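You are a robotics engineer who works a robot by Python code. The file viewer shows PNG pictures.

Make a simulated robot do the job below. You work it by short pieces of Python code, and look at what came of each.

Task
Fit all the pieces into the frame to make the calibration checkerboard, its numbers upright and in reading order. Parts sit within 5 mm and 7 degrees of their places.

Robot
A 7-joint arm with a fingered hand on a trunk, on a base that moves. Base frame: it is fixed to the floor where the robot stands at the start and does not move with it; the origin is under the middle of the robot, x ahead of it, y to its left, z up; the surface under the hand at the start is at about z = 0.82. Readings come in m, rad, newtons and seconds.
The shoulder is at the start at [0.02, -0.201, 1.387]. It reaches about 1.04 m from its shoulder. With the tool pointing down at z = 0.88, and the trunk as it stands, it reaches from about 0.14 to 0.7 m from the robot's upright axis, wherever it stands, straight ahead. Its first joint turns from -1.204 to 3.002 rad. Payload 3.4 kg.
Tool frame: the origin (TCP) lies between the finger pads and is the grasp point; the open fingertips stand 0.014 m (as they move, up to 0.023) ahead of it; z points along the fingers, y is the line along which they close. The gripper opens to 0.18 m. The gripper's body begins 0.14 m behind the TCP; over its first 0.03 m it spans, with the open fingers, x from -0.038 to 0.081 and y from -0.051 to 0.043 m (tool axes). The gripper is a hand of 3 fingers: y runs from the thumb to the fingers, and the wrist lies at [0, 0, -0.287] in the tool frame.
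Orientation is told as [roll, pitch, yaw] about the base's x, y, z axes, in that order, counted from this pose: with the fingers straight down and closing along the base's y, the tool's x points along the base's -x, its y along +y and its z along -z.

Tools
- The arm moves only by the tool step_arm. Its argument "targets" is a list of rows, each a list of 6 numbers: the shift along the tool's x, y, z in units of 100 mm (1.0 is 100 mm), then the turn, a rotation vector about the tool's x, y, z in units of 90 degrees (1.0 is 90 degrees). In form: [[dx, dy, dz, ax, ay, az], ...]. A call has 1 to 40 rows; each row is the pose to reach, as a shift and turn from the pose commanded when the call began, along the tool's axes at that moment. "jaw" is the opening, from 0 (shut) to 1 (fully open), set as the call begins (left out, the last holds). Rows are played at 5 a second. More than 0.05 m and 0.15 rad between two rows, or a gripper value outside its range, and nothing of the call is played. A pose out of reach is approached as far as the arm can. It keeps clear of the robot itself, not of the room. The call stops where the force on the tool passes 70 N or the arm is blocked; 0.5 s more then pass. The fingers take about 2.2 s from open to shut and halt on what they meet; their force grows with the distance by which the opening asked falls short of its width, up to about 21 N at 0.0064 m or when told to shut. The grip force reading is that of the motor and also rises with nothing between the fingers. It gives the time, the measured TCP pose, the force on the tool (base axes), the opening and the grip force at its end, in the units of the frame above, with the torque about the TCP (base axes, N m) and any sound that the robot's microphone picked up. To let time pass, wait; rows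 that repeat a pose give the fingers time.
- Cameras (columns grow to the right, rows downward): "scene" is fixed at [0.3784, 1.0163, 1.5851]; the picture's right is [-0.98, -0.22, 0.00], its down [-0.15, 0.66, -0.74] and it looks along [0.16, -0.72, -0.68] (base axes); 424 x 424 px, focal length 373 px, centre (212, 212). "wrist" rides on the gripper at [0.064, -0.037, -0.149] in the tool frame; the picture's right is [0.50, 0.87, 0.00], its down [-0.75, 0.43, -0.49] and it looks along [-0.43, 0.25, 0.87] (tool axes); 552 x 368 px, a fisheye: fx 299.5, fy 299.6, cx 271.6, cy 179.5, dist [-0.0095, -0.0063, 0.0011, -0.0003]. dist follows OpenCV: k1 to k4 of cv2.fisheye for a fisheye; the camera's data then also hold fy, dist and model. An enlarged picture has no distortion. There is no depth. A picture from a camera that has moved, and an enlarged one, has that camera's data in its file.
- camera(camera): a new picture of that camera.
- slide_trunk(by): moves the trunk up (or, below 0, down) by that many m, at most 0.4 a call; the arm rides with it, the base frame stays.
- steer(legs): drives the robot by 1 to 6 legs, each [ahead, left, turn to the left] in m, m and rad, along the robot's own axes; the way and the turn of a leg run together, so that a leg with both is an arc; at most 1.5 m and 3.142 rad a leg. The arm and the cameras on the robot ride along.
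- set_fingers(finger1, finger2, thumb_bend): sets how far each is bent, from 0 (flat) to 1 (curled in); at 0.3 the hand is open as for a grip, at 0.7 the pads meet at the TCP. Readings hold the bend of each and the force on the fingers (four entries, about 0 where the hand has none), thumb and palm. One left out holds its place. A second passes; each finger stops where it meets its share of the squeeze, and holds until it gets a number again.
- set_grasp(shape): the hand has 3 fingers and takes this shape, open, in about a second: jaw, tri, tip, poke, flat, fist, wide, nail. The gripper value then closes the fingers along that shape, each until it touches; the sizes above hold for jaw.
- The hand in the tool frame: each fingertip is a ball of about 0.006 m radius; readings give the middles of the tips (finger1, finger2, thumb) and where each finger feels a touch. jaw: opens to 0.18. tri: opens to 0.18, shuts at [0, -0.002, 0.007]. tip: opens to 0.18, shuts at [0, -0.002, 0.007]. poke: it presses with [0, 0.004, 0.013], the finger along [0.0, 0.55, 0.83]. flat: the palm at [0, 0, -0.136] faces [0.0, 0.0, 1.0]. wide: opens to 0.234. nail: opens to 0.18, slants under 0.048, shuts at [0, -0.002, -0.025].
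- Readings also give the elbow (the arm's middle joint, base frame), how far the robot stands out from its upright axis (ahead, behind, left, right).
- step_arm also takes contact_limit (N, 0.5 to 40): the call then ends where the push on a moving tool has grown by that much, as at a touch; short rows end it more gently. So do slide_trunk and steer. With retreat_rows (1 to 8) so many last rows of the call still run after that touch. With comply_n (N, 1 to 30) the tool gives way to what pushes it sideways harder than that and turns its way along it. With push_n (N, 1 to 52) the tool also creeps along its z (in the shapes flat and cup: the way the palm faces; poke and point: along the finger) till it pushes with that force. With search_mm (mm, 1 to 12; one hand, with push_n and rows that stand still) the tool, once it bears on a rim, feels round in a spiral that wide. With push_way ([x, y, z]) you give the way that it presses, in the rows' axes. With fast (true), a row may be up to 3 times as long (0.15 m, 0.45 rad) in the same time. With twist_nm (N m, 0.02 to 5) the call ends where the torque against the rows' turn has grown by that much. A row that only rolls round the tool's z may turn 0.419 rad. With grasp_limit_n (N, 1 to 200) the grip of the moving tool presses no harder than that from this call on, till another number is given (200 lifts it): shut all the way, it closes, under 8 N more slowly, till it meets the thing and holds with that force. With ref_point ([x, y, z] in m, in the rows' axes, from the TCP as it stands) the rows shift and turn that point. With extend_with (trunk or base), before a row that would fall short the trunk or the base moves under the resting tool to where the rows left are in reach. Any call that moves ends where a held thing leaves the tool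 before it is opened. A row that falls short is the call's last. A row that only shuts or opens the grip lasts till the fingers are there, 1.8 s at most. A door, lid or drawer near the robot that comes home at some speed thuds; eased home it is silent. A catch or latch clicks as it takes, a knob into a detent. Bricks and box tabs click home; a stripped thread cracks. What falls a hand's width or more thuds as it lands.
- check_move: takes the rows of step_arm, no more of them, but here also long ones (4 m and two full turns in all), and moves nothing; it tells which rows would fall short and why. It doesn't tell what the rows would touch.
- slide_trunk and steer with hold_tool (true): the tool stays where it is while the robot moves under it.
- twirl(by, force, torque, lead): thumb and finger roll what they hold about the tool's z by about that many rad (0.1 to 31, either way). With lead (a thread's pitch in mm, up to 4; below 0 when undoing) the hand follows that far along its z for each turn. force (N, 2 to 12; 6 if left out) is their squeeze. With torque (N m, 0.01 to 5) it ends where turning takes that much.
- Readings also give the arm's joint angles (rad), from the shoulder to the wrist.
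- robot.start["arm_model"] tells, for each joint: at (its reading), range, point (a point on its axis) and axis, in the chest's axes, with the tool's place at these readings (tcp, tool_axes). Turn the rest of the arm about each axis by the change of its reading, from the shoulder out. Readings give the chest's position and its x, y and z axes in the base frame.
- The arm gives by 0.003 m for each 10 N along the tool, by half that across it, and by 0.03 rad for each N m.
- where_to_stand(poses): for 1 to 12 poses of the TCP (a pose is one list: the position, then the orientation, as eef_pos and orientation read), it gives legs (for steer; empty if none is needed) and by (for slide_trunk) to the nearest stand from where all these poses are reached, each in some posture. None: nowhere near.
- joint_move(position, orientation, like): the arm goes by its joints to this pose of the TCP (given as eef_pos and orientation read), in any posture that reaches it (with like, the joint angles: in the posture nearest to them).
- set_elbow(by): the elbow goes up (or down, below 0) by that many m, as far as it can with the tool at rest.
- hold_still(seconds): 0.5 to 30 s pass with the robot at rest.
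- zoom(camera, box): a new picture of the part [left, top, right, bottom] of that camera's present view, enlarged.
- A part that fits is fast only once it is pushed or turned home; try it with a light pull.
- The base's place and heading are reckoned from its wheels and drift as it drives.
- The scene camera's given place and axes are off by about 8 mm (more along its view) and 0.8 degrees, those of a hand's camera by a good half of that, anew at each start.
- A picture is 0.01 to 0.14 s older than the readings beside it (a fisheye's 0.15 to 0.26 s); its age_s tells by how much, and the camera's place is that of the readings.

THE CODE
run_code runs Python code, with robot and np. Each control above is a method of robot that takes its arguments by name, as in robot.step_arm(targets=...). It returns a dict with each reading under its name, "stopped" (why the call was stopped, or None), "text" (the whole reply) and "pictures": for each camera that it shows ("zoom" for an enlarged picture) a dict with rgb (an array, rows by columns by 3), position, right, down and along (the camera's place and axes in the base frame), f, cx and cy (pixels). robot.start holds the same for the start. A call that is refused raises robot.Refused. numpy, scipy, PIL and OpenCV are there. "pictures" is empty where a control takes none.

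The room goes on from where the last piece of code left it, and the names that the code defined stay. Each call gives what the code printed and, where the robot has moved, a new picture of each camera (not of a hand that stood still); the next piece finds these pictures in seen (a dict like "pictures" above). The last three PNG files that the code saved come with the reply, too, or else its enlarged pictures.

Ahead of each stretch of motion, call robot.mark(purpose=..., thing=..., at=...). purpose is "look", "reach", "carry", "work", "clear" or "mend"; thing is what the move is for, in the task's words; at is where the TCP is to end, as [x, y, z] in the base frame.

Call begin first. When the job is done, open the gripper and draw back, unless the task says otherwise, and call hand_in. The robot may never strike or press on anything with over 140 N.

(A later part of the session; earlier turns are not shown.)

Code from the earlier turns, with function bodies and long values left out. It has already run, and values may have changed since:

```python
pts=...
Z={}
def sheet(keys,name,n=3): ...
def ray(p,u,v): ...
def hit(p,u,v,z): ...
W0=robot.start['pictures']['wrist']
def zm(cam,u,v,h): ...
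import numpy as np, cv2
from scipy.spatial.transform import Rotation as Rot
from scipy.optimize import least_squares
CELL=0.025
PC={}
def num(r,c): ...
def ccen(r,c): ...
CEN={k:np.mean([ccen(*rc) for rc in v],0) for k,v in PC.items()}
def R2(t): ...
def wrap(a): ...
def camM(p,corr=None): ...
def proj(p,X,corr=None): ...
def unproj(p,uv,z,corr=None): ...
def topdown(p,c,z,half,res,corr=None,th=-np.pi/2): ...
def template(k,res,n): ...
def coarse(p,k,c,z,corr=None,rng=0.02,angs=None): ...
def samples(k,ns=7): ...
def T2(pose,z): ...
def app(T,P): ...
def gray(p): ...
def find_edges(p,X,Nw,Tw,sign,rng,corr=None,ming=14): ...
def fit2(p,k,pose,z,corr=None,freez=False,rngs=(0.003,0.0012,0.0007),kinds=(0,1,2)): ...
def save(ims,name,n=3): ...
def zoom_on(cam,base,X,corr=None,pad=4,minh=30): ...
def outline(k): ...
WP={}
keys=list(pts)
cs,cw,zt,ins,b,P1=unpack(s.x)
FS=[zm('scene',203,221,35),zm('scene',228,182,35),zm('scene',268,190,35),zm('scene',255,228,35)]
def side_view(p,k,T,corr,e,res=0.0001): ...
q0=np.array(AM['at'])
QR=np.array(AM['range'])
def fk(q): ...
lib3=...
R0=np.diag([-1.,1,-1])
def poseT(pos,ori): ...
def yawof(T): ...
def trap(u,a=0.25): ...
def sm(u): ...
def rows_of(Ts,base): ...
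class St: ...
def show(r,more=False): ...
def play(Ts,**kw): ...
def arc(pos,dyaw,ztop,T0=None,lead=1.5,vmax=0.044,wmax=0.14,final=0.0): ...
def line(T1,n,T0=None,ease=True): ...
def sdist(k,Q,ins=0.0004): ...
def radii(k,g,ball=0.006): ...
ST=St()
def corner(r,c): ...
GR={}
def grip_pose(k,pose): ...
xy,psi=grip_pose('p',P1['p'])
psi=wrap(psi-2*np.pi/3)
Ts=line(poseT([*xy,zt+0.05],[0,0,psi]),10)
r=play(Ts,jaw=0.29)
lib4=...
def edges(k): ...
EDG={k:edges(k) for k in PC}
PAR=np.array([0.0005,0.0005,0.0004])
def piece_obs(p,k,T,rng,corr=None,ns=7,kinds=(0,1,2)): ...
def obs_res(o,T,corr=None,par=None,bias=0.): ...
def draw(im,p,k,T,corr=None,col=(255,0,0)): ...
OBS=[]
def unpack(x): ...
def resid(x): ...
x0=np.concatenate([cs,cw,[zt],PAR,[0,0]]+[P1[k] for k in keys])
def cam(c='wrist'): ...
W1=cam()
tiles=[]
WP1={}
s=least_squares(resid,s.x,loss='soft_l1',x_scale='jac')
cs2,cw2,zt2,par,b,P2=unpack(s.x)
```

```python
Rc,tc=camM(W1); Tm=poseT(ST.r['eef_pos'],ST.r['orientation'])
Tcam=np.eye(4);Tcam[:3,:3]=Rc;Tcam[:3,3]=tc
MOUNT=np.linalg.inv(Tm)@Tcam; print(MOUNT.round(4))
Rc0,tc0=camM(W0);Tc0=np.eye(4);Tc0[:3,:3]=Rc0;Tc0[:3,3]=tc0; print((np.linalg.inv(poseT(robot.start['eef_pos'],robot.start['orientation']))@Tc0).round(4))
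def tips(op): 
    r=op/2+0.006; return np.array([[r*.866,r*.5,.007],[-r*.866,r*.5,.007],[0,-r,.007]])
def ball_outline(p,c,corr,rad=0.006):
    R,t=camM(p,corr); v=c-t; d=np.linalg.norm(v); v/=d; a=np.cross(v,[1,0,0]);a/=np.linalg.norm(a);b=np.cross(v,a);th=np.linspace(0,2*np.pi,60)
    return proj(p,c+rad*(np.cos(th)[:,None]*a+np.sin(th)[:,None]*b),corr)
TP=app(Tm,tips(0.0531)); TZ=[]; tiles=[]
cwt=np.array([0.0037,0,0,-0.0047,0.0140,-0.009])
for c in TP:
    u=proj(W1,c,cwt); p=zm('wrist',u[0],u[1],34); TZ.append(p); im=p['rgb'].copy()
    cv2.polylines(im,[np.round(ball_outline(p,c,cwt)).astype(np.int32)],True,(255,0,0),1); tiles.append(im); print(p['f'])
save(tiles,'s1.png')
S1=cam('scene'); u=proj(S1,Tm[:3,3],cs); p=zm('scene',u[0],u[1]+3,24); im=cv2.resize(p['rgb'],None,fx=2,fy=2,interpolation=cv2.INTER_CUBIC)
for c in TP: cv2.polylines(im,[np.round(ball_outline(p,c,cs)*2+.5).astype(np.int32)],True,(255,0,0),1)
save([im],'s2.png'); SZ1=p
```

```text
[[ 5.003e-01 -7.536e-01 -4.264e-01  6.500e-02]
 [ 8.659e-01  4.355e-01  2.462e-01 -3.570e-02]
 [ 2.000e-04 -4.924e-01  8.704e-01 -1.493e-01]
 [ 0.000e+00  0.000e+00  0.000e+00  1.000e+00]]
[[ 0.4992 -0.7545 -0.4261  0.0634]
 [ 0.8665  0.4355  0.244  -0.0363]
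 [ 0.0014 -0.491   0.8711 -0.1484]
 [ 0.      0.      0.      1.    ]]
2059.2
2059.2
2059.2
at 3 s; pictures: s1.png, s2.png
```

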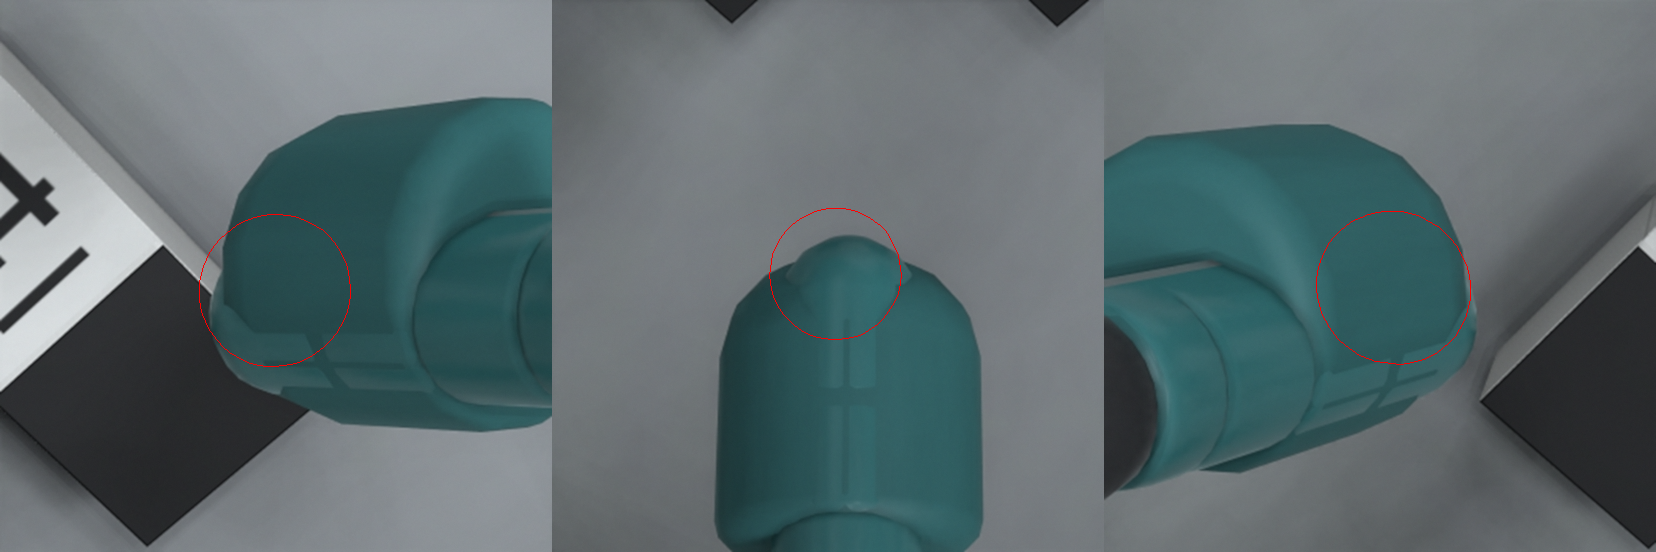

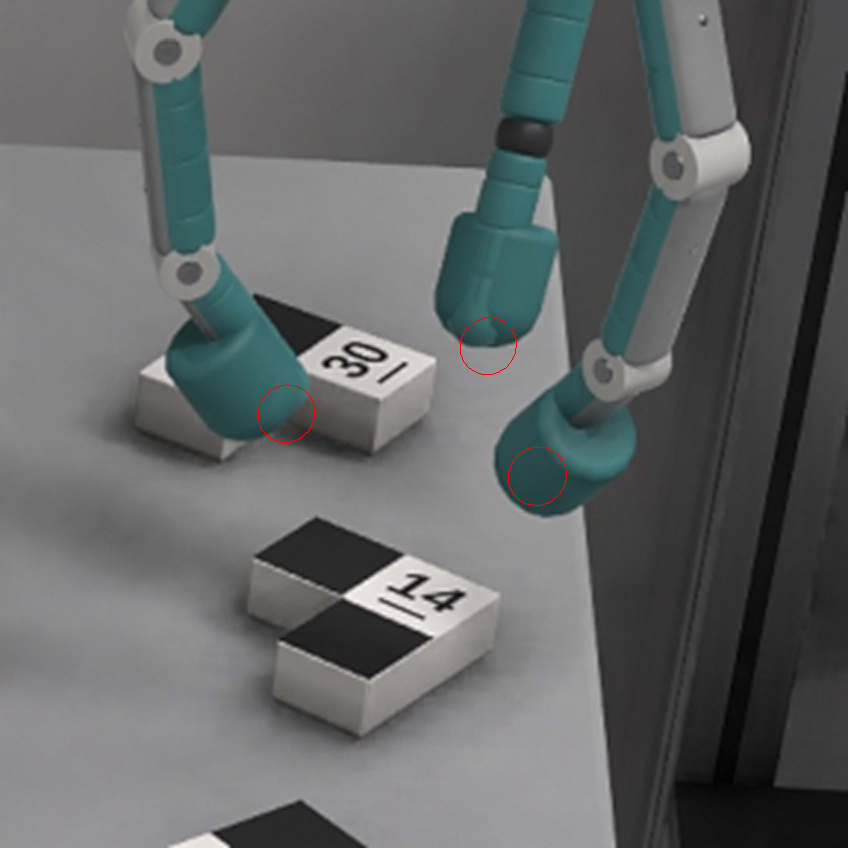

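```python
lib5=r'''
_a=np.radians(29.5); _r=np.array([.5,np.sqrt(3)/2,0]); _o=np.array([-np.sqrt(3)/2,.5,0]); _z=np.array([0,0,1.])
MN=np.eye(4); MN[:3,0]=_r; MN[:3,1]=_o*np.cos(_a)-_z*np.sin(_a); MN[:3,2]=_o*np.sin(_a)+_z*np.cos(_a); MN[:3,3]=[0.0641,-0.037,-0.149]
def cam(c='wrist'): return robot.camera(camera=c)['pictures'][c]
def camT(p,corr=None):
    R,t=camM(p,corr); T=np.eye(4); T[:3,:3]=R; T[:3,3]=t; return T
def toolT(p): return camT(p)@np.linalg.inv(MN)
def se3(v):
    T=np.eye(4); T[:3,:3]=Rot.from_rotvec(v[3:6]).as_matrix(); T[:3,3]=v[:3]; return T
def vec(T): return np.r_[T[:3,3],Rot.from_matrix(T[:3,:3]).as_rotvec()]
def eul(T): return Rot.from_matrix(T[:3,:3]@R0).as_euler('xyz')
def tips(op):
    r=op/2+0.006; return np.array([[r*.866,r*.5,.007],[-r*.866,r*.5,.007],[0,-r,.007]])
'''
open('lib5.py','w').write(lib5); exec(lib5)
for W in (W0,W1): T=toolT(W); print(T[:3,3].round(4),eul(T).round(4))
print('cmd',ST.cmd[:3,3].round(4),eul(ST.cmd).round(4))
VT={0:toolT(W0),1:toolT(W1)}
TIPOBS=[(TZ[0],0,(286,318)),(TZ[1],1,(297,302)),(TZ[2],2,(295,322))]
def unpack(x): return x[:6],x[6:12],x[12],x[13:16],x[16:18],{k:x[18+3*i:21+3*i] for i,k in enumerate(keys)},x[78:].reshape(-1,6)
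def viewcorr(cw,dv): return vec(np.linalg.inv(MN)@se3(dv)@MN@se3(cw))
def resid(x):
    cs,cw,z,par,b,P,V=unpack(x); r=[]; C=[viewcorr(cw,v) for v in V]
    for o in OBS:
        w=o['cam']=='wrist'
        r.append(obs_res(o,T2(P[o['k']],z),C[o['view']] if w else cs,par,b[int(w)])/0.4)
    r.append(cs/np.array([.005,.005,.008,.008,.008,.008])*3); r.append(cw/np.array([.003,.003,.004,.005,.005,.005])*3)
    r.append((V/np.array([.001,.001,.001,.003,.003,.003])*3).ravel())
    for p,j,uv in TIPOBS: r.append((proj(p,app(VT[1],tips(0.0531)[j]),cw)-uv)/6*3)
    return np.concatenate(r)
def loss(z):
    # robust for the edge points, plain for the priors
    rho=np.stack([2*(np.sqrt(1+z)-1),(1+z)**-.5,-.5*(1+z)**-1.5]); n=NE
    rho[0,n:]=z[n:];rho[1,n:]=1;rho[2,n:]=0; return rho
NE=sum(len(o['P']) for o in OBS)
x0=np.concatenate([cs,cwt,[zt],par,b]+[P1[k] for k in keys]+[np.zeros(12)])
s=least_squares(resid,x0,loss=loss,x_scale='jac',max_nfev=40)
cs2,cw2,zt2,par,b,P2,V=unpack(s.x)
print(cs2.round(4),cw2.round(4),zt2,par,b,np.median(np.abs(s.fun)),V.round(4),s.fun[-6:].round(1)*2)
print(P2['p'],P1['p'])
```

```text
[ 0.3643 -0.3106  1.1389] [ 0.001  -0.0003 -0.0009]
[ 0.3834 -0.2933  0.8934] [-1.000e-04 -0.000e+00 -2.697e-01]
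cmd [ 0.3851 -0.2947  0.8912] [ 0.      0.     -0.2701]
[-0.0035 -0.0002 -0.0011 -0.0034  0.0056  0.003 ] [ 0.0051 -0.0023  0.001  -0.0032  0.0093 -0.0036] 0.8404340238586617 [0.00035268 0.00038219 0.00034861] [0.28333743 0.26187471] 0.3339560927938908 [[ 0.0014  0.001  -0.0009 -0.0016 -0.0004 -0.0018]
 [-0.0015 -0.0007  0.0009 -0.0003 -0.0002 -0.001 ]] [ 0.6 -0.2 -1.6  1.2  1.8 -2.2]
[ 0.38793968 -0.28927445  2.60427664] [ 0.39277111 -0.29273881  2.60971503]
at 3 s; pictures: none, as the robot has not moved
```

```python
cs,cw,zt=cs2,cw2,zt2; P1=P2; PAR=np.array([0.00036,0.00038,0.00036])
lib6=r'''
def wcam():
    """wrist picture, placed at the commanded position with the measured orientation"""
    p=dict(cam('wrist')); T=toolT(p); p['rep']=T.copy(); T[:3,3]=ST.cmd[:3,3]; p['tool']=T; p['position']=(T@MN)[:3,3]; p['id']=len(ST.log); return p
def wzoom(W,X,pad=6,minh=30):
    p=zoom_on('wrist',W,X,cw,pad=pad,minh=minh)
    if p is None: return None
    p=dict(p)
    for k in('position','right','down','along','tool'): p[k]=W[k]
    return p
def see_piece(W,k,pose,z,rng=0.008,freez=True,search=True,pad=12):
    p=wzoom(W,app(T2(pose,z),outline(k)),pad=pad,minh=36)
    if p is None: return None
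    ps=pose[:3]
    if search: ps,mx=coarse(p,k,pose,z,cw,rng=rng,angs=np.degrees(pose[2])+np.arange(-3,4,1.5)); ps[2]=pose[2]+wrap(ps[2]-pose[2])
    x,o,e=fit2(p,k,ps,z,cw,freez=freez); return x,o,e,p
def coarse(p,k,c,z,corr=None,rng=0.02,angs=None):
    res=0.0005; im=topdown(p,c,z,0.055+rng,res,corr,th=0).astype(np.float32); I=im.mean(2)
    bad=(I<1)|((im[...,1]+im[...,2])/2-im[...,0]>22)
    lo,hi=np.percentile(I[~bad],[2,98]) if (~bad).sum()>100 else (0,255)
    I=np.clip((I-(lo+hi)/2)/((hi-lo)/2+1),-1,1); I[bad]=0; I=cv2.GaussianBlur(I.astype(np.float32),(0,0),1)
    n=220; T0=template(k,res,n); best=(-1e9,)
    for a in (np.arange(0,360,3) if angs is None else angs):
        T=cv2.warpAffine(T0,cv2.getRotationMatrix2D(((n-1)/2,(n-1)/2),float(a),1),(n,n))
        S=cv2.matchTemplate(I,T,cv2.TM_CCORR)/np.sum(T*T); _,mx,_,l=cv2.minMaxLoc(S)
        if mx>best[0]: best=(mx,a,l,S.shape)
    mx,a,l,sh=best
    return np.array([c[0]+(l[0]-(sh[1]-1)/2)*res,c[1]-(l[1]-(sh[0]-1)/2)*res,wrap(np.radians(a))]),mx
def near_yaw(psi,ref):
    return ref+(psi-ref+np.pi/3)%(2*np.pi/3)-np.pi/3
'''
open('lib6.py','w').write(lib6); exec(lib6)
W=wcam(); x,o,e,p=see_piece(W,'p',P1['p'],zt); print(x,e,len(o['P']))
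xy,psi=grip_pose('p',x); psi=near_yaw(psi,yawof(ST.cmd)); print(xy,np.degrees(psi))
T1=poseT([*xy,x[3]+0.002],[0,0,psi])
robot.mark(purpose='reach',thing='piece 14',at=list(T1[:3,3]))
Ts=line(T1,6)
for i,T in enumerate(Ts): T[:2,3]=ST.cmd[:2,3]+(xy-ST.cmd[:2,3])*sm((i+1)/3)
r=play(Ts,contact_limit=3); show(r)
W=wcam(); x1,o,e,p=see_piece(W,'p',x,x[3],search=False); print(x1,e,len(o['P']),W['rep'][:3,3],eul(W['rep']))
S1=cam('scene'); u=proj(S1,ST.cmd[:3,3],cs); ps=zm('scene',u[0],u[1],18)
save([draw(p['rgb'].copy(),p,'p',T2(x1,x1[3]),cw),ps['rgb']],'s1.png')
```

```text
[ 0.38827362 -0.28962093  2.60411115  0.83921039] 0.4203873793908661 62
[ 0.38060794 -0.2915613 ] -15.795421663641266
t 5.2 stop None pos [0.3811, -0.2917, 0.8655] [-0.002, 0.0, -0.27] F [0.3, -0.5, 0.1] open 0.0529 ff [0.0, 0.1, 0.0, 0.1] q [-1.15, 2.57, 0.13, 1.89, -1.44, 0.34, 2.79]
[ 0.38827362 -0.28962093  2.60411115  0.83921039] 9.0 2 [ 0.3805679  -0.29105393  0.86571642] [-0.00127594  0.00213459 -0.26884421]
at 5 s; pictures: scene, wrist, s1.png
```

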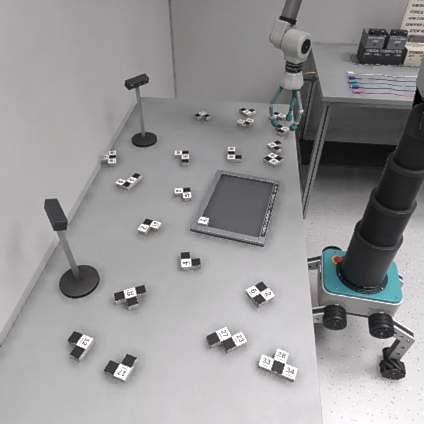

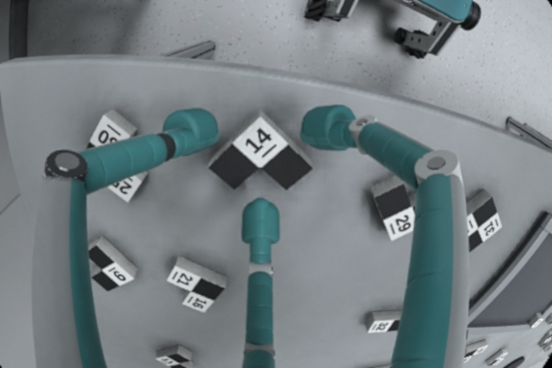

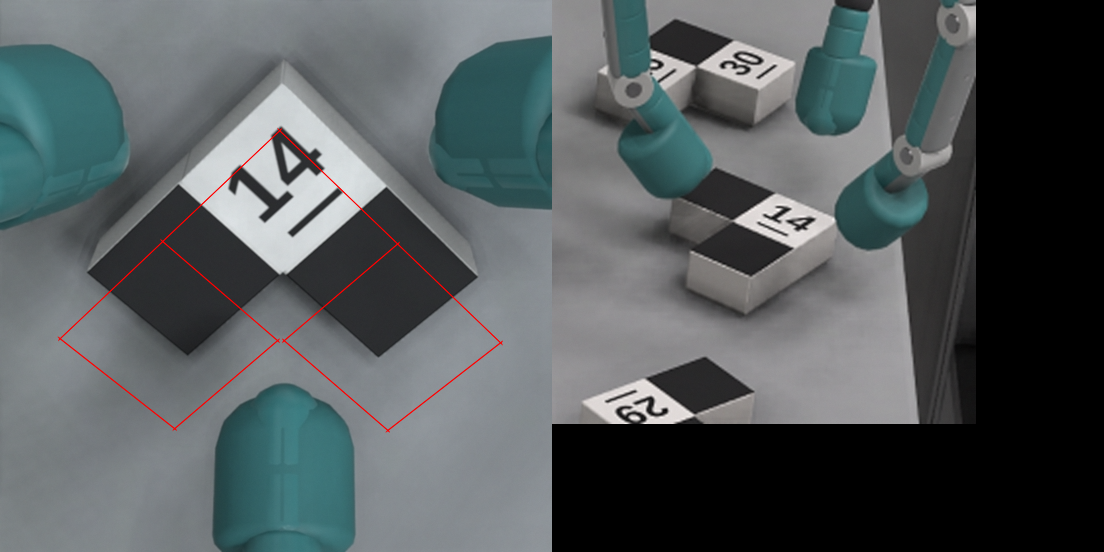

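```python
print(ST.r['text'])
ST.cmd[2,3]=0.8655-0.0018
print(robot.check_move(targets=rows_of(line(T1,3),ST.cmd))['text'])
q=np.array(ST.r['joint angles']);T,P,A_=fk(q);print(T[:3,3]+ST.r['chest position'],P+ST.r['chest position'])
```

```text
time_s: 5.2
eef_pos: [0.3811, -0.2917, 0.8655]
orientation: [-0.002, 0.0, -0.27]
ft_force: [0.3, -0.5, 0.1]
moment: [-0.01, 0.02, -0.01]
opening: 0.0529
grip_force: 0.1
shape: jaw
bend: [0.59, 0.59, 0.58]
finger forces: [0.0, 0.1, 0.0, 0.0, 0.1, 0.1]
fingertips: [[0.0284, 0.0164, 0.007], [-0.0269, 0.0163, 0.0075], [0.0, -0.0332, 0.0066]]
joint angles: [-1.152, 2.574, 0.126, 1.888, -1.435, 0.342, 2.786]
elbow: [0.3333, -0.403, 1.4905]
out of reach, approached as far as the arm can: row 4 (row 4: joint 1, 2 at its end (1 is at the shoulder); short by 0.01 m and 0.0 rad)
joints allow a turn about the tool's z of: [0.175, -5.76]
trunk travel left (down, up): [-0.493, 0.05]
robot x, y, heading: [-0.0015, -0.0057, -0.004]
stands out: [0.492, 0.256, 0.236, 0.49]
chest position: [0.0045, -0.0063, 1.386]
chest axes: [[1.0, 0.0, -0.0043], [0.0001, 1.0, 0.0044], [0.0043, -0.0044, 1.0]]
would fall short: row 1, 2, 3 (row 1: joint 1, 2 at its end (1 is at the shoulder); short by 0.005 m and 0.0 rad; another posture of the arm reaches the last pose; with extend_with the robot looks for a place from which the rows are in reach)
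fingertips at the last pose, as now bent (base frame): [[0.357, -0.268, 0.836], [0.41, -0.283, 0.836], [0.37, -0.322, 0.836]]
[ 0.38189365 -0.28813918  0.87187527] [[ 0.0221     -0.1248      1.3872    ]
 [ 0.02209732 -0.1997      1.3876009 ]
 [ 0.1109619  -0.26158753  1.42772183]
 [ 0.3332632  -0.40262474  1.49299638]
 [ 0.38453119 -0.38802525  1.38758321]
 [ 0.37994835 -0.2855202   1.15907334]
 [ 0.3802716  -0.28599737  1.10407372]]
at 5 s; pictures: scene, wrist
```

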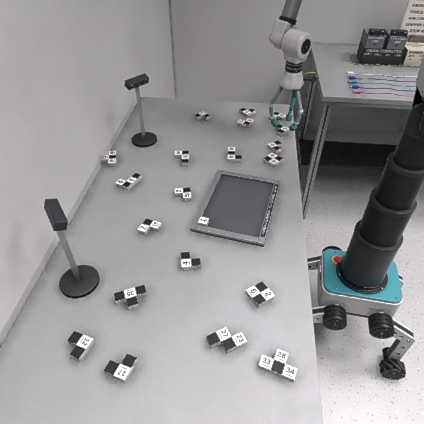

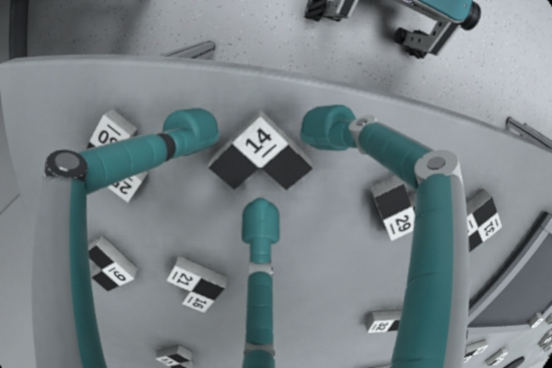

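```python
def jac(q):
    T,P,A_=fk(q); return T,np.vstack([np.cross(A_,T[:3,3]-P).T,A_.T]),P
def ikstep(q,Tt,it=20,pull=0.,qp=None):
    q=q.copy()
    for i in range(it):
        T,J,P=jac(q); e=np.r_[Tt[:3,3]-T[:3,3],Rot.from_matrix(Tt[:3,:3]@T[:3,:3].T).as_rotvec()]
        Jp=J.T@np.linalg.inv(J@J.T+1e-5*np.eye(6)); dq=Jp@e
        if pull: dq+=(np.eye(7)-Jp@J)@(qp-q)*pull
        q+=dq/max(1,np.abs(dq).max()/0.2)
        if not pull and np.linalg.norm(e)<1e-5: break
    return q,np.linalg.norm(e)
def rel(T,chest=(0.004,-0.007,1.381),h=0.):
    C=np.eye(4);C[:2,:2]=R2(h);C[:3,3]=chest; return np.linalg.inv(C)@T
q=q0.copy()
for T in line(ST.log[0][0],20,poseT(robot.start['eef_pos'],[0,0,0])): q,e=ikstep(q,rel(T))
print('min-norm',q.round(2))
FR=np.array([0.5800,0.2900,np.radians(-93.8)])
def target(k): return np.r_[FR[:2]+R2(FR[2])@CEN[k],FR[2]]
xy_,ps_=grip_pose('p',target('p')); ps_=near_yaw(ps_,np.radians(101)); print(xy_,np.degrees(ps_))
Tt=poseT([*xy_,0.94],[0,0,ps_])
for qp in ([0.9,0.3,0.3,1.2,0,1.2,0],[1.0,0.4,0.9,1.2,-0.5,1.2,0],[1.2,0.4,1.4,1.2,-1.2,1.0,0],[0.9,0.3,-0.9,1.2,0.5,-1.2,0],[0.9,0.3,-0.9,1.2,-2.0,1.2,0],[1.2,0.3,-1.4,1.2,-1.5,1.2,0]):
    qp=np.array(qp,float); q,e=ikstep(qp,rel(Tt),80,0.2,qp); print(q.round(2),round(e,4),(fk(q)[1][3]+[0,0,1.381]).round(2))
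```

```text
min-norm [-1.21  2.22  0.47  1.91 -1.61  0.73  2.72]
[0.50431372 0.134917  ] 101.19999999999993
[ 1.17  0.08 -1.38  1.23 -2.    1.58  0.92] 0.0 [ 0.38 -0.19  1.24]
[ 1.   -1.27  1.26  1.62  1.75  1.34 -0.54] 0.0 [0.14 0.17 1.31]
[ 1.96 -0.32  3.52  1.34 -0.38  0.65  0.55] 0.0 [ 0.36 -0.06  1.49]
[ 1.09  0.09 -1.43  1.6   1.1  -1.66 -1.89] 0.0 [ 0.36 -0.2   1.21]
[ 1.    0.04 -1.11  1.26 -2.25  1.74  0.83] 0.0 [ 0.35 -0.18  1.19]
[ 1.31  0.08 -1.6   1.22 -1.79  1.43  0.96] 0.0 [ 0.39 -0.19  1.28]
at 5 s; pictures: none, as the robot has not moved
```

```python
qa=np.array(ST.r['joint angles'])
for zl in (0.95,1.05):
  q1_,_=ikstep(qa,rel(poseT([0.381,-0.291,zl],[0,0,-0.27]),(0.004,-0.007,1.357)))
  for qp in ([1.2,0.1,-1.4,1.2,-2,1.5,.9],[1.5,0.1,-1.8,1.2,-1.6,1.3,1.]):
    qp=np.array(qp); q2_,e=ikstep(qp,rel(Tt,(0.004,-0.007,1.357)),80,0.2,qp); print(q1_.round(2),q2_.round(2))
    for u in np.linspace(0,1,7):
        T,P,_=fk(q1_+(q2_-q1_)*u); print('   ',(T[:3,3]+[0,0,1.357]).round(2),'tilt',np.degrees(np.arccos(-T[2,2])).round(),(P[3]+[0,0,1.357]).round(2))
print(robot.check_move(targets=rows_of([poseT([0.381,-0.291,0.93],[0,0,-0.27]),poseT([0.45,-0.08,0.93],[0,0,0.7]),Tt],ST.cmd))['text'])
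```

```text
[-0.83  2.44  0.09  2.03 -1.28  0.55  2.57] [ 1.22  0.09 -1.39  1.25 -1.94  1.59  0.94]
    [ 0.38 -0.28  0.95] tilt 0.0 [ 0.26 -0.44  1.54]
    [ 0.39 -0.43  0.97] tilt 6.0 [ 0.13 -0.54  1.5 ]
    [ 0.37 -0.46  0.91] tilt 8.0 [ 0.05 -0.58  1.37]
    [ 0.39 -0.35  0.83] tilt 17.0 [ 0.07 -0.55  1.23]
    [ 0.44 -0.16  0.81] tilt 25.0 [ 0.17 -0.47  1.14]
    [0.48 0.02 0.86] tilt 20.0 [ 0.3  -0.35  1.14]
    [0.5  0.14 0.94] tilt 0.0 [ 0.38 -0.2   1.23]
[-0.83  2.44  0.09  2.03 -1.28  0.55  2.57] [ 1.48  0.07 -1.8   1.24 -1.58  1.32  0.99]
    [ 0.38 -0.28  0.95] tilt 0.0 [ 0.26 -0.44  1.54]
    [ 0.39 -0.43  0.97] tilt 7.0 [ 0.12 -0.54  1.5 ]
    [ 0.38 -0.43  0.9 ] tilt 14.0 [ 0.05 -0.58  1.37]
    [ 0.4  -0.29  0.83] tilt 27.0 [ 0.08 -0.55  1.23]
    [ 0.45 -0.09  0.83] tilt 34.0 [ 0.21 -0.47  1.16]
    [0.47 0.07 0.88] tilt 26.0 [ 0.34 -0.34  1.2 ]
    [0.5  0.14 0.94] tilt 0.0 [ 0.4  -0.19  1.32]
[-0.53  2.36  0.07  2.1  -1.14  0.78  2.44] [ 1.22  0.09 -1.39  1.25 -1.94  1.59  0.94]
code19:8: RuntimeWarning: invalid value encountered in arccos
  T,P,_=fk(q1_+(q2_-q1_)*u); print('   ',(T[:3,3]+[0,0,1.357]).round(2),'tilt',np.degrees(np.arccos(-T[2,2])).round(),(P[3]+[0,0,1.357]).round(2))
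    [ 0.38 -0.28  1.05] tilt nan [ 0.18 -0.46  1.58]
    [ 0.4  -0.39  1.04] tilt 7.0 [ 0.08 -0.55  1.5 ]
    [ 0.4  -0.4   0.97] tilt 15.0 [ 0.05 -0.58  1.36]
    [ 0.42 -0.3   0.89] tilt 23.0 [ 0.09 -0.55  1.23]
    [ 0.46 -0.13  0.86] tilt 27.0 [ 0.2  -0.47  1.15]
    [0.48 0.03 0.88] tilt 20.0 [ 0.31 -0.34  1.16]
    [0.5  0.14 0.94] tilt 0.0 [ 0.38 -0.2   1.23]
[-0.53  2.36  0.07  2.1  -1.14  0.78  2.44] [ 1.48  0.07 -1.8   1.24 -1.58  1.32  0.99]
    [ 0.38 -0.28  1.05] tilt nan [ 0.18 -0.46  1.58]
    [ 0.4  -0.39  1.04] tilt 10.0 [ 0.08 -0.55  1.5 ]
    [ 0.4  -0.37  0.97] tilt 21.0 [ 0.05 -0.58  1.36]
    [ 0.44 -0.24  0.9 ] tilt 32.0 [ 0.11 -0.55  1.23]
    [ 0.46 -0.06  0.89] tilt 36.0 [ 0.23 -0.46  1.18]
    [0.47 0.08 0.91] tilt 25.0 [ 0.35 -0.33  1.21]
    [0.5  0.14 0.94] tilt 0.0 [ 0.4  -0.19  1.32]
would fall short: row 2, 3 (row 2: joint 1, 2 at its end (1 is at the shoulder); short by 0.107 m and 0.471 rad; another posture of the arm reaches the last pose; with extend_with the robot looks for a place from which the rows are in reach)
fingertips at the last pose, as now bent (base frame): [[0.492, 0.106, 0.934], [0.481, 0.16, 0.934], [0.534, 0.143, 0.934]]
at 5 s; pictures: scene, wrist
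```

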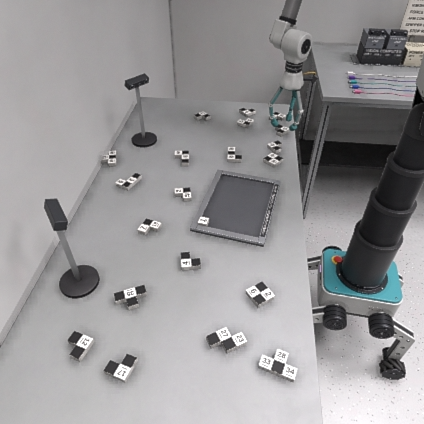

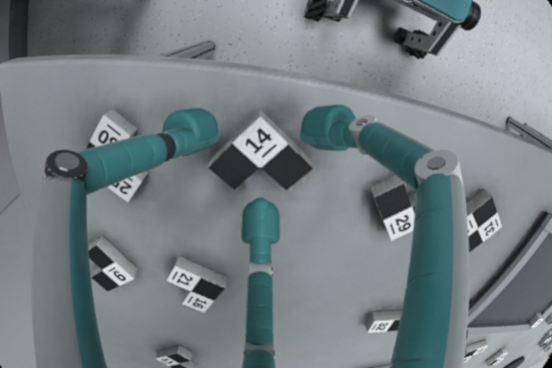

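```python
ST.cmd=poseT([0.3808,-0.2914,0.8655],[0,0,-0.2695])
W=wcam(); x1,o,e,p=see_piece(W,'p',x,0.841); print(x1,e,len(o['P']))
xy,psi=grip_pose('p',x1); print(xy-ST.cmd[:2,3],np.degrees(near_yaw(psi,-0.27)))
dz=x1[3]+0.002-ST.cmd[2,3]; print(dz)
def other(r):
    ST.r=r; ST.meas=poseT(r['eef_pos'],r['orientation']); ST.log.append((None,ST.meas.copy(),r['stopped'],r['opening'],r['fingertips'],r['bend'],r['time_s'])); return r
if np.linalg.norm(xy-ST.cmd[:2,3])<0.003 and -0.028<dz<-0.019:
    robot.mark(purpose='reach',thing='piece 14',at=[*xy,x1[3]+0.002])
    r=other(robot.slide_trunk(by=float(dz),contact_limit=3)); show(r); ST.cmd[2,3]+=dz
    W=wcam(); x2,o,e,p=see_piece(W,'p',x1,x1[3]); print(x2,e,len(o['P']),W['rep'][:3,3],eul(W['rep']))
    S1=cam('scene'); u=proj(S1,ST.cmd[:3,3],cs); ps=zm('scene',u[0],u[1],18)
    save([draw(p['rgb'].copy(),p,'p',T2(x2,x2[3]),cw),ps['rgb']],'s1.png')
```

```text
[ 0.38925823 -0.28954631  2.60273441  0.83949135] 0.3451209430118318 70
[ 7.8988159e-04 -7.6124605e-05] -15.874303246983795
-0.02400865486809156
t 7.3 stop None pos [0.3791, -0.2907, 0.8412] [0.0, 0.0, -0.27] F [-1.0, -0.5, -0.2] open 0.0529 ff [0.0, 0.1, 0.0, 0.0] q [-1.15, 2.58, 0.12, 1.89, -1.44, 0.34, 2.79]
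[ 0.3895942  -0.29012017  2.60421453  0.8389882 ] 0.34349146660356744 69 [ 0.37885377 -0.29166111  0.84129207] [-0.00169434  0.00070975 -0.26871279]
at 7 s; pictures: scene, wrist, s1.png
```

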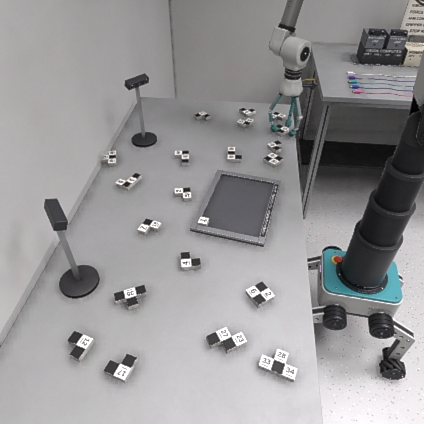

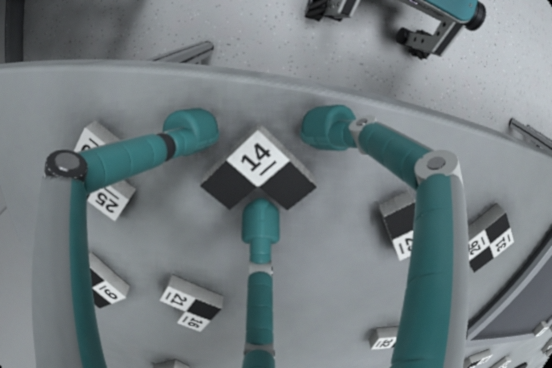

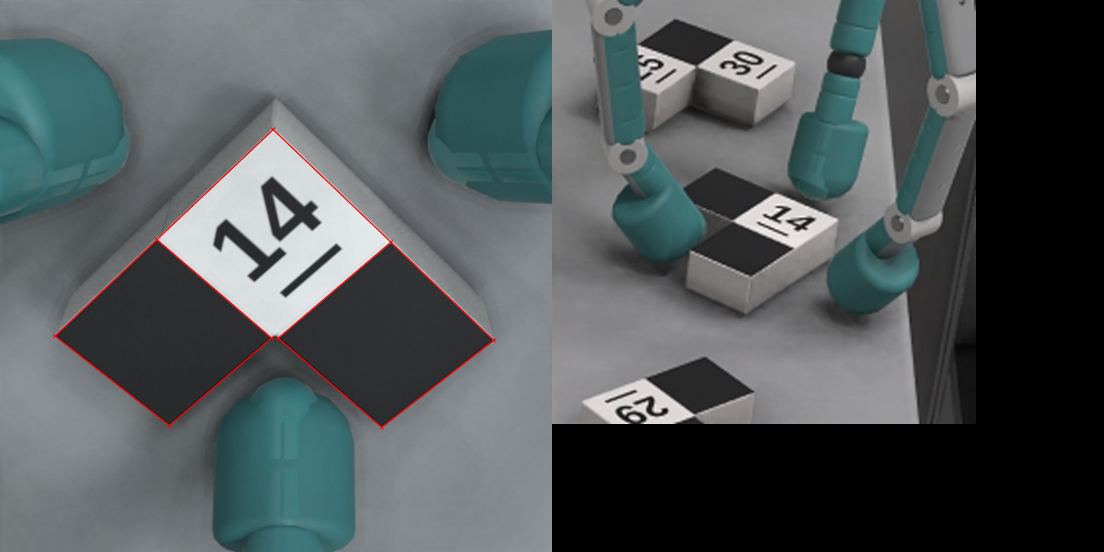

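```python
robot.mark(purpose='reach',thing='piece 14',at=list(ST.cmd[:3,3]))
r=play([ST.cmd.copy()],jaw=0.0,grasp_limit_n=6); show(r,True)
lib7=r'''
def fit6(p,k,T,rngs=(0.0015,0.0008),tiltsig=0.05):
    T0=T.copy(); v=np.zeros(6)
    for rng in rngs:
        o=piece_obs(p,k,T0@se3(v),rng,cw,ns=9)
        if len(o['P'])<12: return T,o,9.
        s=least_squares(lambda y:np.r_[obs_res(o,T0@se3(y),cw,bias=0.27),y[3:5]/tiltsig*0.4],v,loss='soft_l1',f_scale=0.4,x_scale=[1e-3,1e-3,2e-3,.03,.03,.03]); v=s.x
    return T0@se3(v),o,float(np.median(np.abs(s.fun))*1.48)
'''
open('lib7.py','w').write(lib7); exec(lib7)
W=wcam(); x3,o,e,p=see_piece(W,'p',x2,x2[3]); print(x3,e,len(o['P']))
T6,o,e=fit6(p,'p',T2(x3,x3[3])); print(vec(T6).round(4),Rot.from_matrix(T6[:3,:3]).as_euler('xyz').round(4),e)
xy,psi=grip_pose('p',x3); print(xy-ST.cmd[:2,3],np.degrees(near_yaw(psi,-0.27)))
S1=cam('scene'); u=proj(S1,ST.cmd[:3,3],cs); ps=zm('scene',u[0],u[1],18)
save([draw(p['rgb'].copy(),p,'p',T6,cw),ps['rgb']],'s1.png')
```

```text
t 8.8 stop None pos [0.3797, -0.2906, 0.8413] [0.0, 0.0, -0.27] F [-0.3, -0.9, 0.6] open 0.0314 ff [4.4, 4.7, 0.1, 4.5] q [-1.15, 2.58, 0.12, 1.89, -1.44, 0.34, 2.79]
time_s: 8.8
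eef_pos: [0.3797, -0.2906, 0.8413]
orientation: [0.0, 0.0, -0.27]
ft_force: [-0.3, -0.9, 0.6]
mean force: [0.05, -0.08, 0.12]
moment: [-0.01, 0.0, 0.0]
opening: 0.0314
grip_force: 6.1
shape: jaw
bend: [0.64, 0.64, 0.63]
finger forces: [4.4, 4.7, 0.1, 0.1, 4.5, 0.0]
fingertips: [[0.0164, 0.0104, 0.0063], [-0.0167, 0.0104, 0.0072], [-0.0004, -0.02, 0.0053]]
touch: [[0.0123, 0.0096, 0.0073], [-0.014, 0.0093, 0.0064], [-0.0013, -0.0162, 0.0058]]
joint angles: [-1.15, 2.578, 0.122, 1.892, -1.436, 0.339, 2.791]
elbow: [0.3335, -0.4049, 1.467]
joints allow a turn about the tool's z of: [0.175, -5.76]
trunk travel left (down, up): [-0.469, 0.074]
robot x, y, heading: [-0.0015, -0.0057, -0.004]
stands out: [0.492, 0.256, 0.236, 0.488]
chest position: [0.0048, -0.0066, 1.3607]
chest axes: [[1.0, 0.0, -0.0057], [0.0, 1.0, 0.0045], [0.0057, -0.0045, 1.0]]
[ 0.38678691 -0.28990399  2.64448678  0.83919275] 0.4299807750026604 52
[ 0.3867 -0.2899  0.8394 -0.0032  0.0083  2.6413] [0.0053 0.0038 2.6413] 0.17067568518732007
[-0.0015942 -0.0007522] -13.482068555817932
at 9 s; pictures: scene, wrist, s1.png
```

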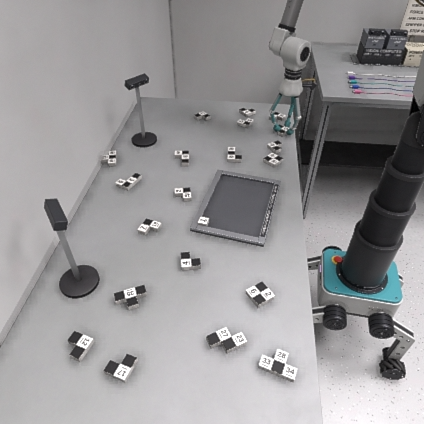

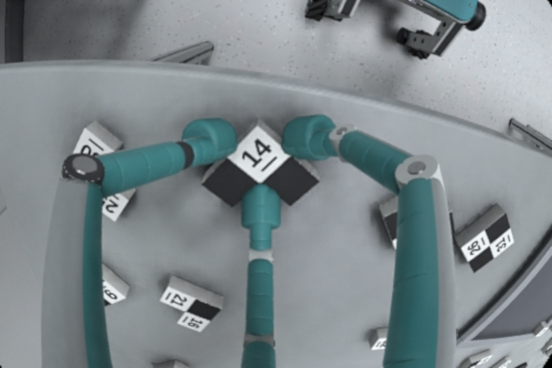

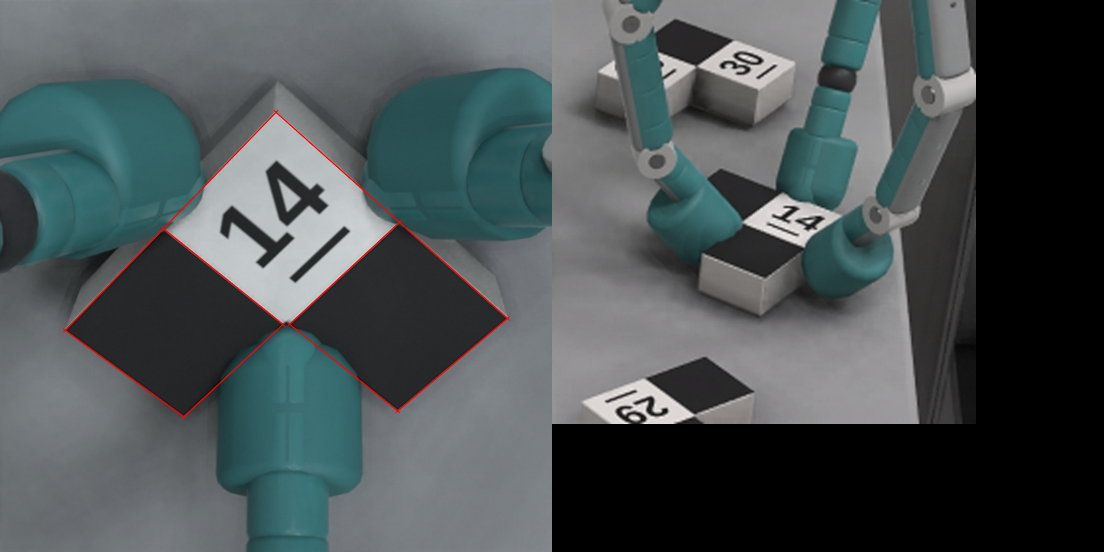

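```python
HOLD=np.linalg.inv(W['tool'])@T6   # piece in the tool frame
print(vec(HOLD).round(4))
FR=np.array([0.5765,0.2925,np.radians(-94.0)])
for nm,p_,uv in [('TRin',FS[1],(599-424,161)),('BRin',FS[2],(251,592-424)),('BLin',FS[3],(660-424,694-424))]: print(nm,unproj(p_,uv,0.839,cs).round(4))
tr=unproj(FS[1],(175,161),0.839,cs)[:2];br=unproj(FS[2],(251,168),0.839,cs)[:2];bl=unproj(FS[3],(236,270),0.839,cs)[:2]
th=np.arctan2(*(br-bl)[::-1]); FR=np.r_[(tr+bl)/2+R2(th)@[-0.125,0.0875],th]; print(FR,np.degrees(th))
xy_,ps_=grip_pose('p',target('p')); ps_=near_yaw(ps_,np.radians(101))
robot.mark(purpose='carry',thing='piece 14',at=[*xy_,0.85])
T1=ST.cmd.copy();T1[2,3]=1.05
r=play(line(T1,8)); show(r)
if min(r['finger forces'][0],r['finger forces'][1],r['finger forces'][4])>2:
    try:
        r=other(robot.joint_move(position=[*map(float,xy_),0.96],orientation=[0,0,float(ps_)],like=[1.5,0.07,-1.8,1.24,-1.58,1.32,1.0])); show(r,True)
        ST.cmd=poseT([*xy_,0.96],[0,0,ps_])
    except robot.Refused as ex: print('refused',ex)
```

```text
[-5.300e-03  3.000e-03  2.100e-03 -3.115e+00 -3.607e-01 -7.200e-03]
TRin [0.5594 0.0413 0.839 ]
BRin [0.3846 0.0527 0.839 ]
BLin [0.4037 0.3044 0.839 ]
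[ 0.57821115  0.29084973 -1.64641894] -94.33285662847727
t 10.9 stop None pos [0.3779, -0.2913, 1.0494] [0.0, 0.0, -0.27] F [-0.2, -0.2, -0.4] open 0.0314 ff [4.3, 5.5, 0.0, 4.5] q [-0.56, 2.31, 0.15, 2.12, -1.22, 0.84, 2.52]
refused it found no way there; nothing moved
at 11 s; pictures: scene, wrist
```

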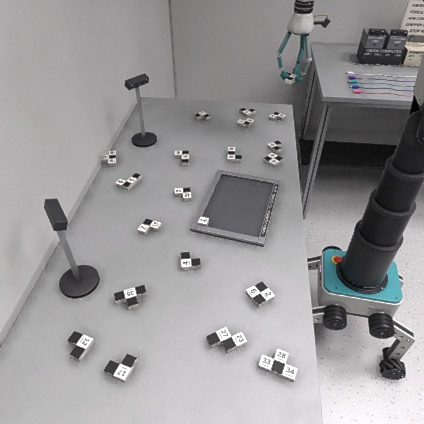

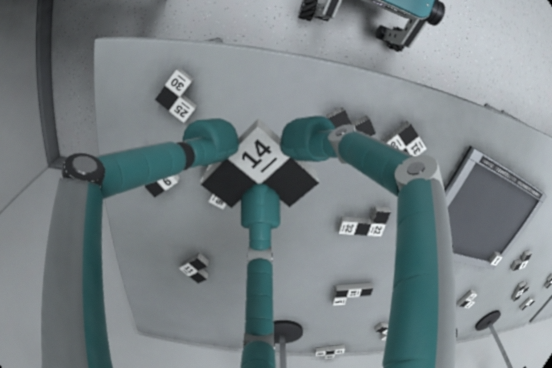

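```python
qa=np.array(ST.r['joint angles']); CH=np.array(ST.r['chest position']); CH[2]-=0.006
pa=fk(qa)[0][:3,3]
def family(Tt,qs,n=60):
    q,e=ikstep(np.array(qs,float),Tt,80); out=[]
    for sg in(1,-1):
        qq=q.copy(); prev=None
        for i in range(n):
            T,J,P=jac(qq); nv=np.linalg.svd(J)[2][-1]; nv*=np.sign(nv@prev) if prev is not None else sg; prev=nv
            qq,e=ikstep(qq+nv*0.08,Tt,10)
            if (qq<QR[:,0]+.1).any() or (qq>QR[:,1]-.1).any(): break
            out.append(qq.copy())
    return out
res=[]
for pos in ([0.50,0.135,0.93],[0.50,0.135,0.90],[0.45,0.0,0.93],[0.45,-0.1,0.95],[0.42,-0.2,0.97],[0.4,-0.28,1.0]):
  for yw in (ps_,0.8,-0.27):
    best=None
    for q in family(rel(poseT(pos,[0,0,yw]),CH),[1.4,0.2,-1.7,1.4,-1.6,1.3,2.7-yw])[::2]:
        Ts_=[fk(qa+(q-qa)*u)[0] for u in np.linspace(0,1,13)]; P=np.array([T[:3,3] for T in Ts_]); d=P[-1]-pa; L=np.linalg.norm(d); d/=L
        s_=np.clip((P-pa)@d,0,L); dev=np.linalg.norm(P-pa-s_[:,None]*d,axis=1).max(); sink=min(pa[2],P[-1,2])-P[:,2].min()
        sc=max(dev/0.2,sink/0.05)
        if best is None or sc<best[0]: best=(sc,dev,sink,q,np.degrees(max(np.arccos(min(1,-T[2,2])) for T in Ts_)),(fk(q)[1][3]+CH))
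    if best: print(pos,round(yw,2),np.round(best[:3],3),best[3].round(2),round(best[4]),best[5].round(2))
```

```text
[0.5, 0.135, 0.93] 1.76 [0.47  0.094 0.012] [ 1.78 -0.09 -2.34  1.27 -1.04  0.92  0.91] 50 [ 0.4  -0.14  1.42]
[0.5, 0.135, 0.93] 0.8 [0.47  0.094 0.012] [ 1.78 -0.09 -2.34  1.27 -1.04  0.92  1.86] 50 [ 0.4  -0.14  1.42]
[0.5, 0.135, 0.9] 1.76 [0.519 0.104 0.014] [ 1.73 -0.1  -2.36  1.24 -1.06  0.9   0.9 ] 50 [ 0.4  -0.14  1.4 ]
[0.5, 0.135, 0.9] 0.8 [0.519 0.104 0.014] [ 1.73 -0.1  -2.36  1.24 -1.05  0.9   1.86] 50 [ 0.4  -0.14  1.4 ]
[0.45, 0.0, 0.93] 1.76 [0.395 0.079 0.003] [ 1.77  0.31 -2.22  1.68 -1.42  0.97  1.07] 39 [ 0.39 -0.29  1.41]
[0.45, 0.0, 0.93] 0.8 [0.395 0.079 0.003] [ 1.77  0.31 -2.22  1.68 -1.42  0.97  2.03] 39 [ 0.39 -0.29  1.41]
[0.45, -0.1, 0.95] 1.76 [0.416 0.083 0.008] [ 1.86  0.55 -2.3   1.81 -1.43  0.96  0.94] 35 [ 0.35 -0.38  1.44]
[0.45, -0.1, 0.95] 0.8 [0.416 0.083 0.008] [ 1.86  0.55 -2.3   1.81 -1.43  0.96  1.89] 35 [ 0.35 -0.38  1.44]
[0.42, -0.2, 0.97] 1.76 [0.478 0.096 0.012] [ 1.98  0.83 -2.4   1.96 -1.48  0.99  0.8 ] 29 [ 0.28 -0.47  1.45]
[0.42, -0.2, 0.97] 0.8 [0.478 0.096 0.012] [ 1.98  0.83 -2.4   1.96 -1.48  0.99  1.76] 29 [ 0.28 -0.47  1.45]
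[0.42, -0.2, 0.97] -0.27 [0.478 0.096 0.012] [ 1.98  0.83 -2.4   1.96 -1.48  0.99  2.83] 29 [ 0.28 -0.47  1.45]
[0.4, -0.28, 1.0] 1.76 [0.55  0.11  0.004] [ 0.51  1.01 -0.45  2.03 -1.96  1.89  0.48] 3 [ 0.15 -0.52  1.19]
[0.4, -0.28, 1.0] 0.8 [0.55  0.11  0.004] [ 0.51  1.01 -0.45  2.03 -1.96  1.89  1.43] 3 [ 0.15 -0.52  1.19]
[0.4, -0.28, 1.0] -0.27 [0.55  0.11  0.004] [ 0.51  1.01 -0.45  2.03 -1.96  1.89  2.5 ] 3 [ 0.15 -0.52  1.19]
at 11 s; pictures: none, as the robot has not moved
```

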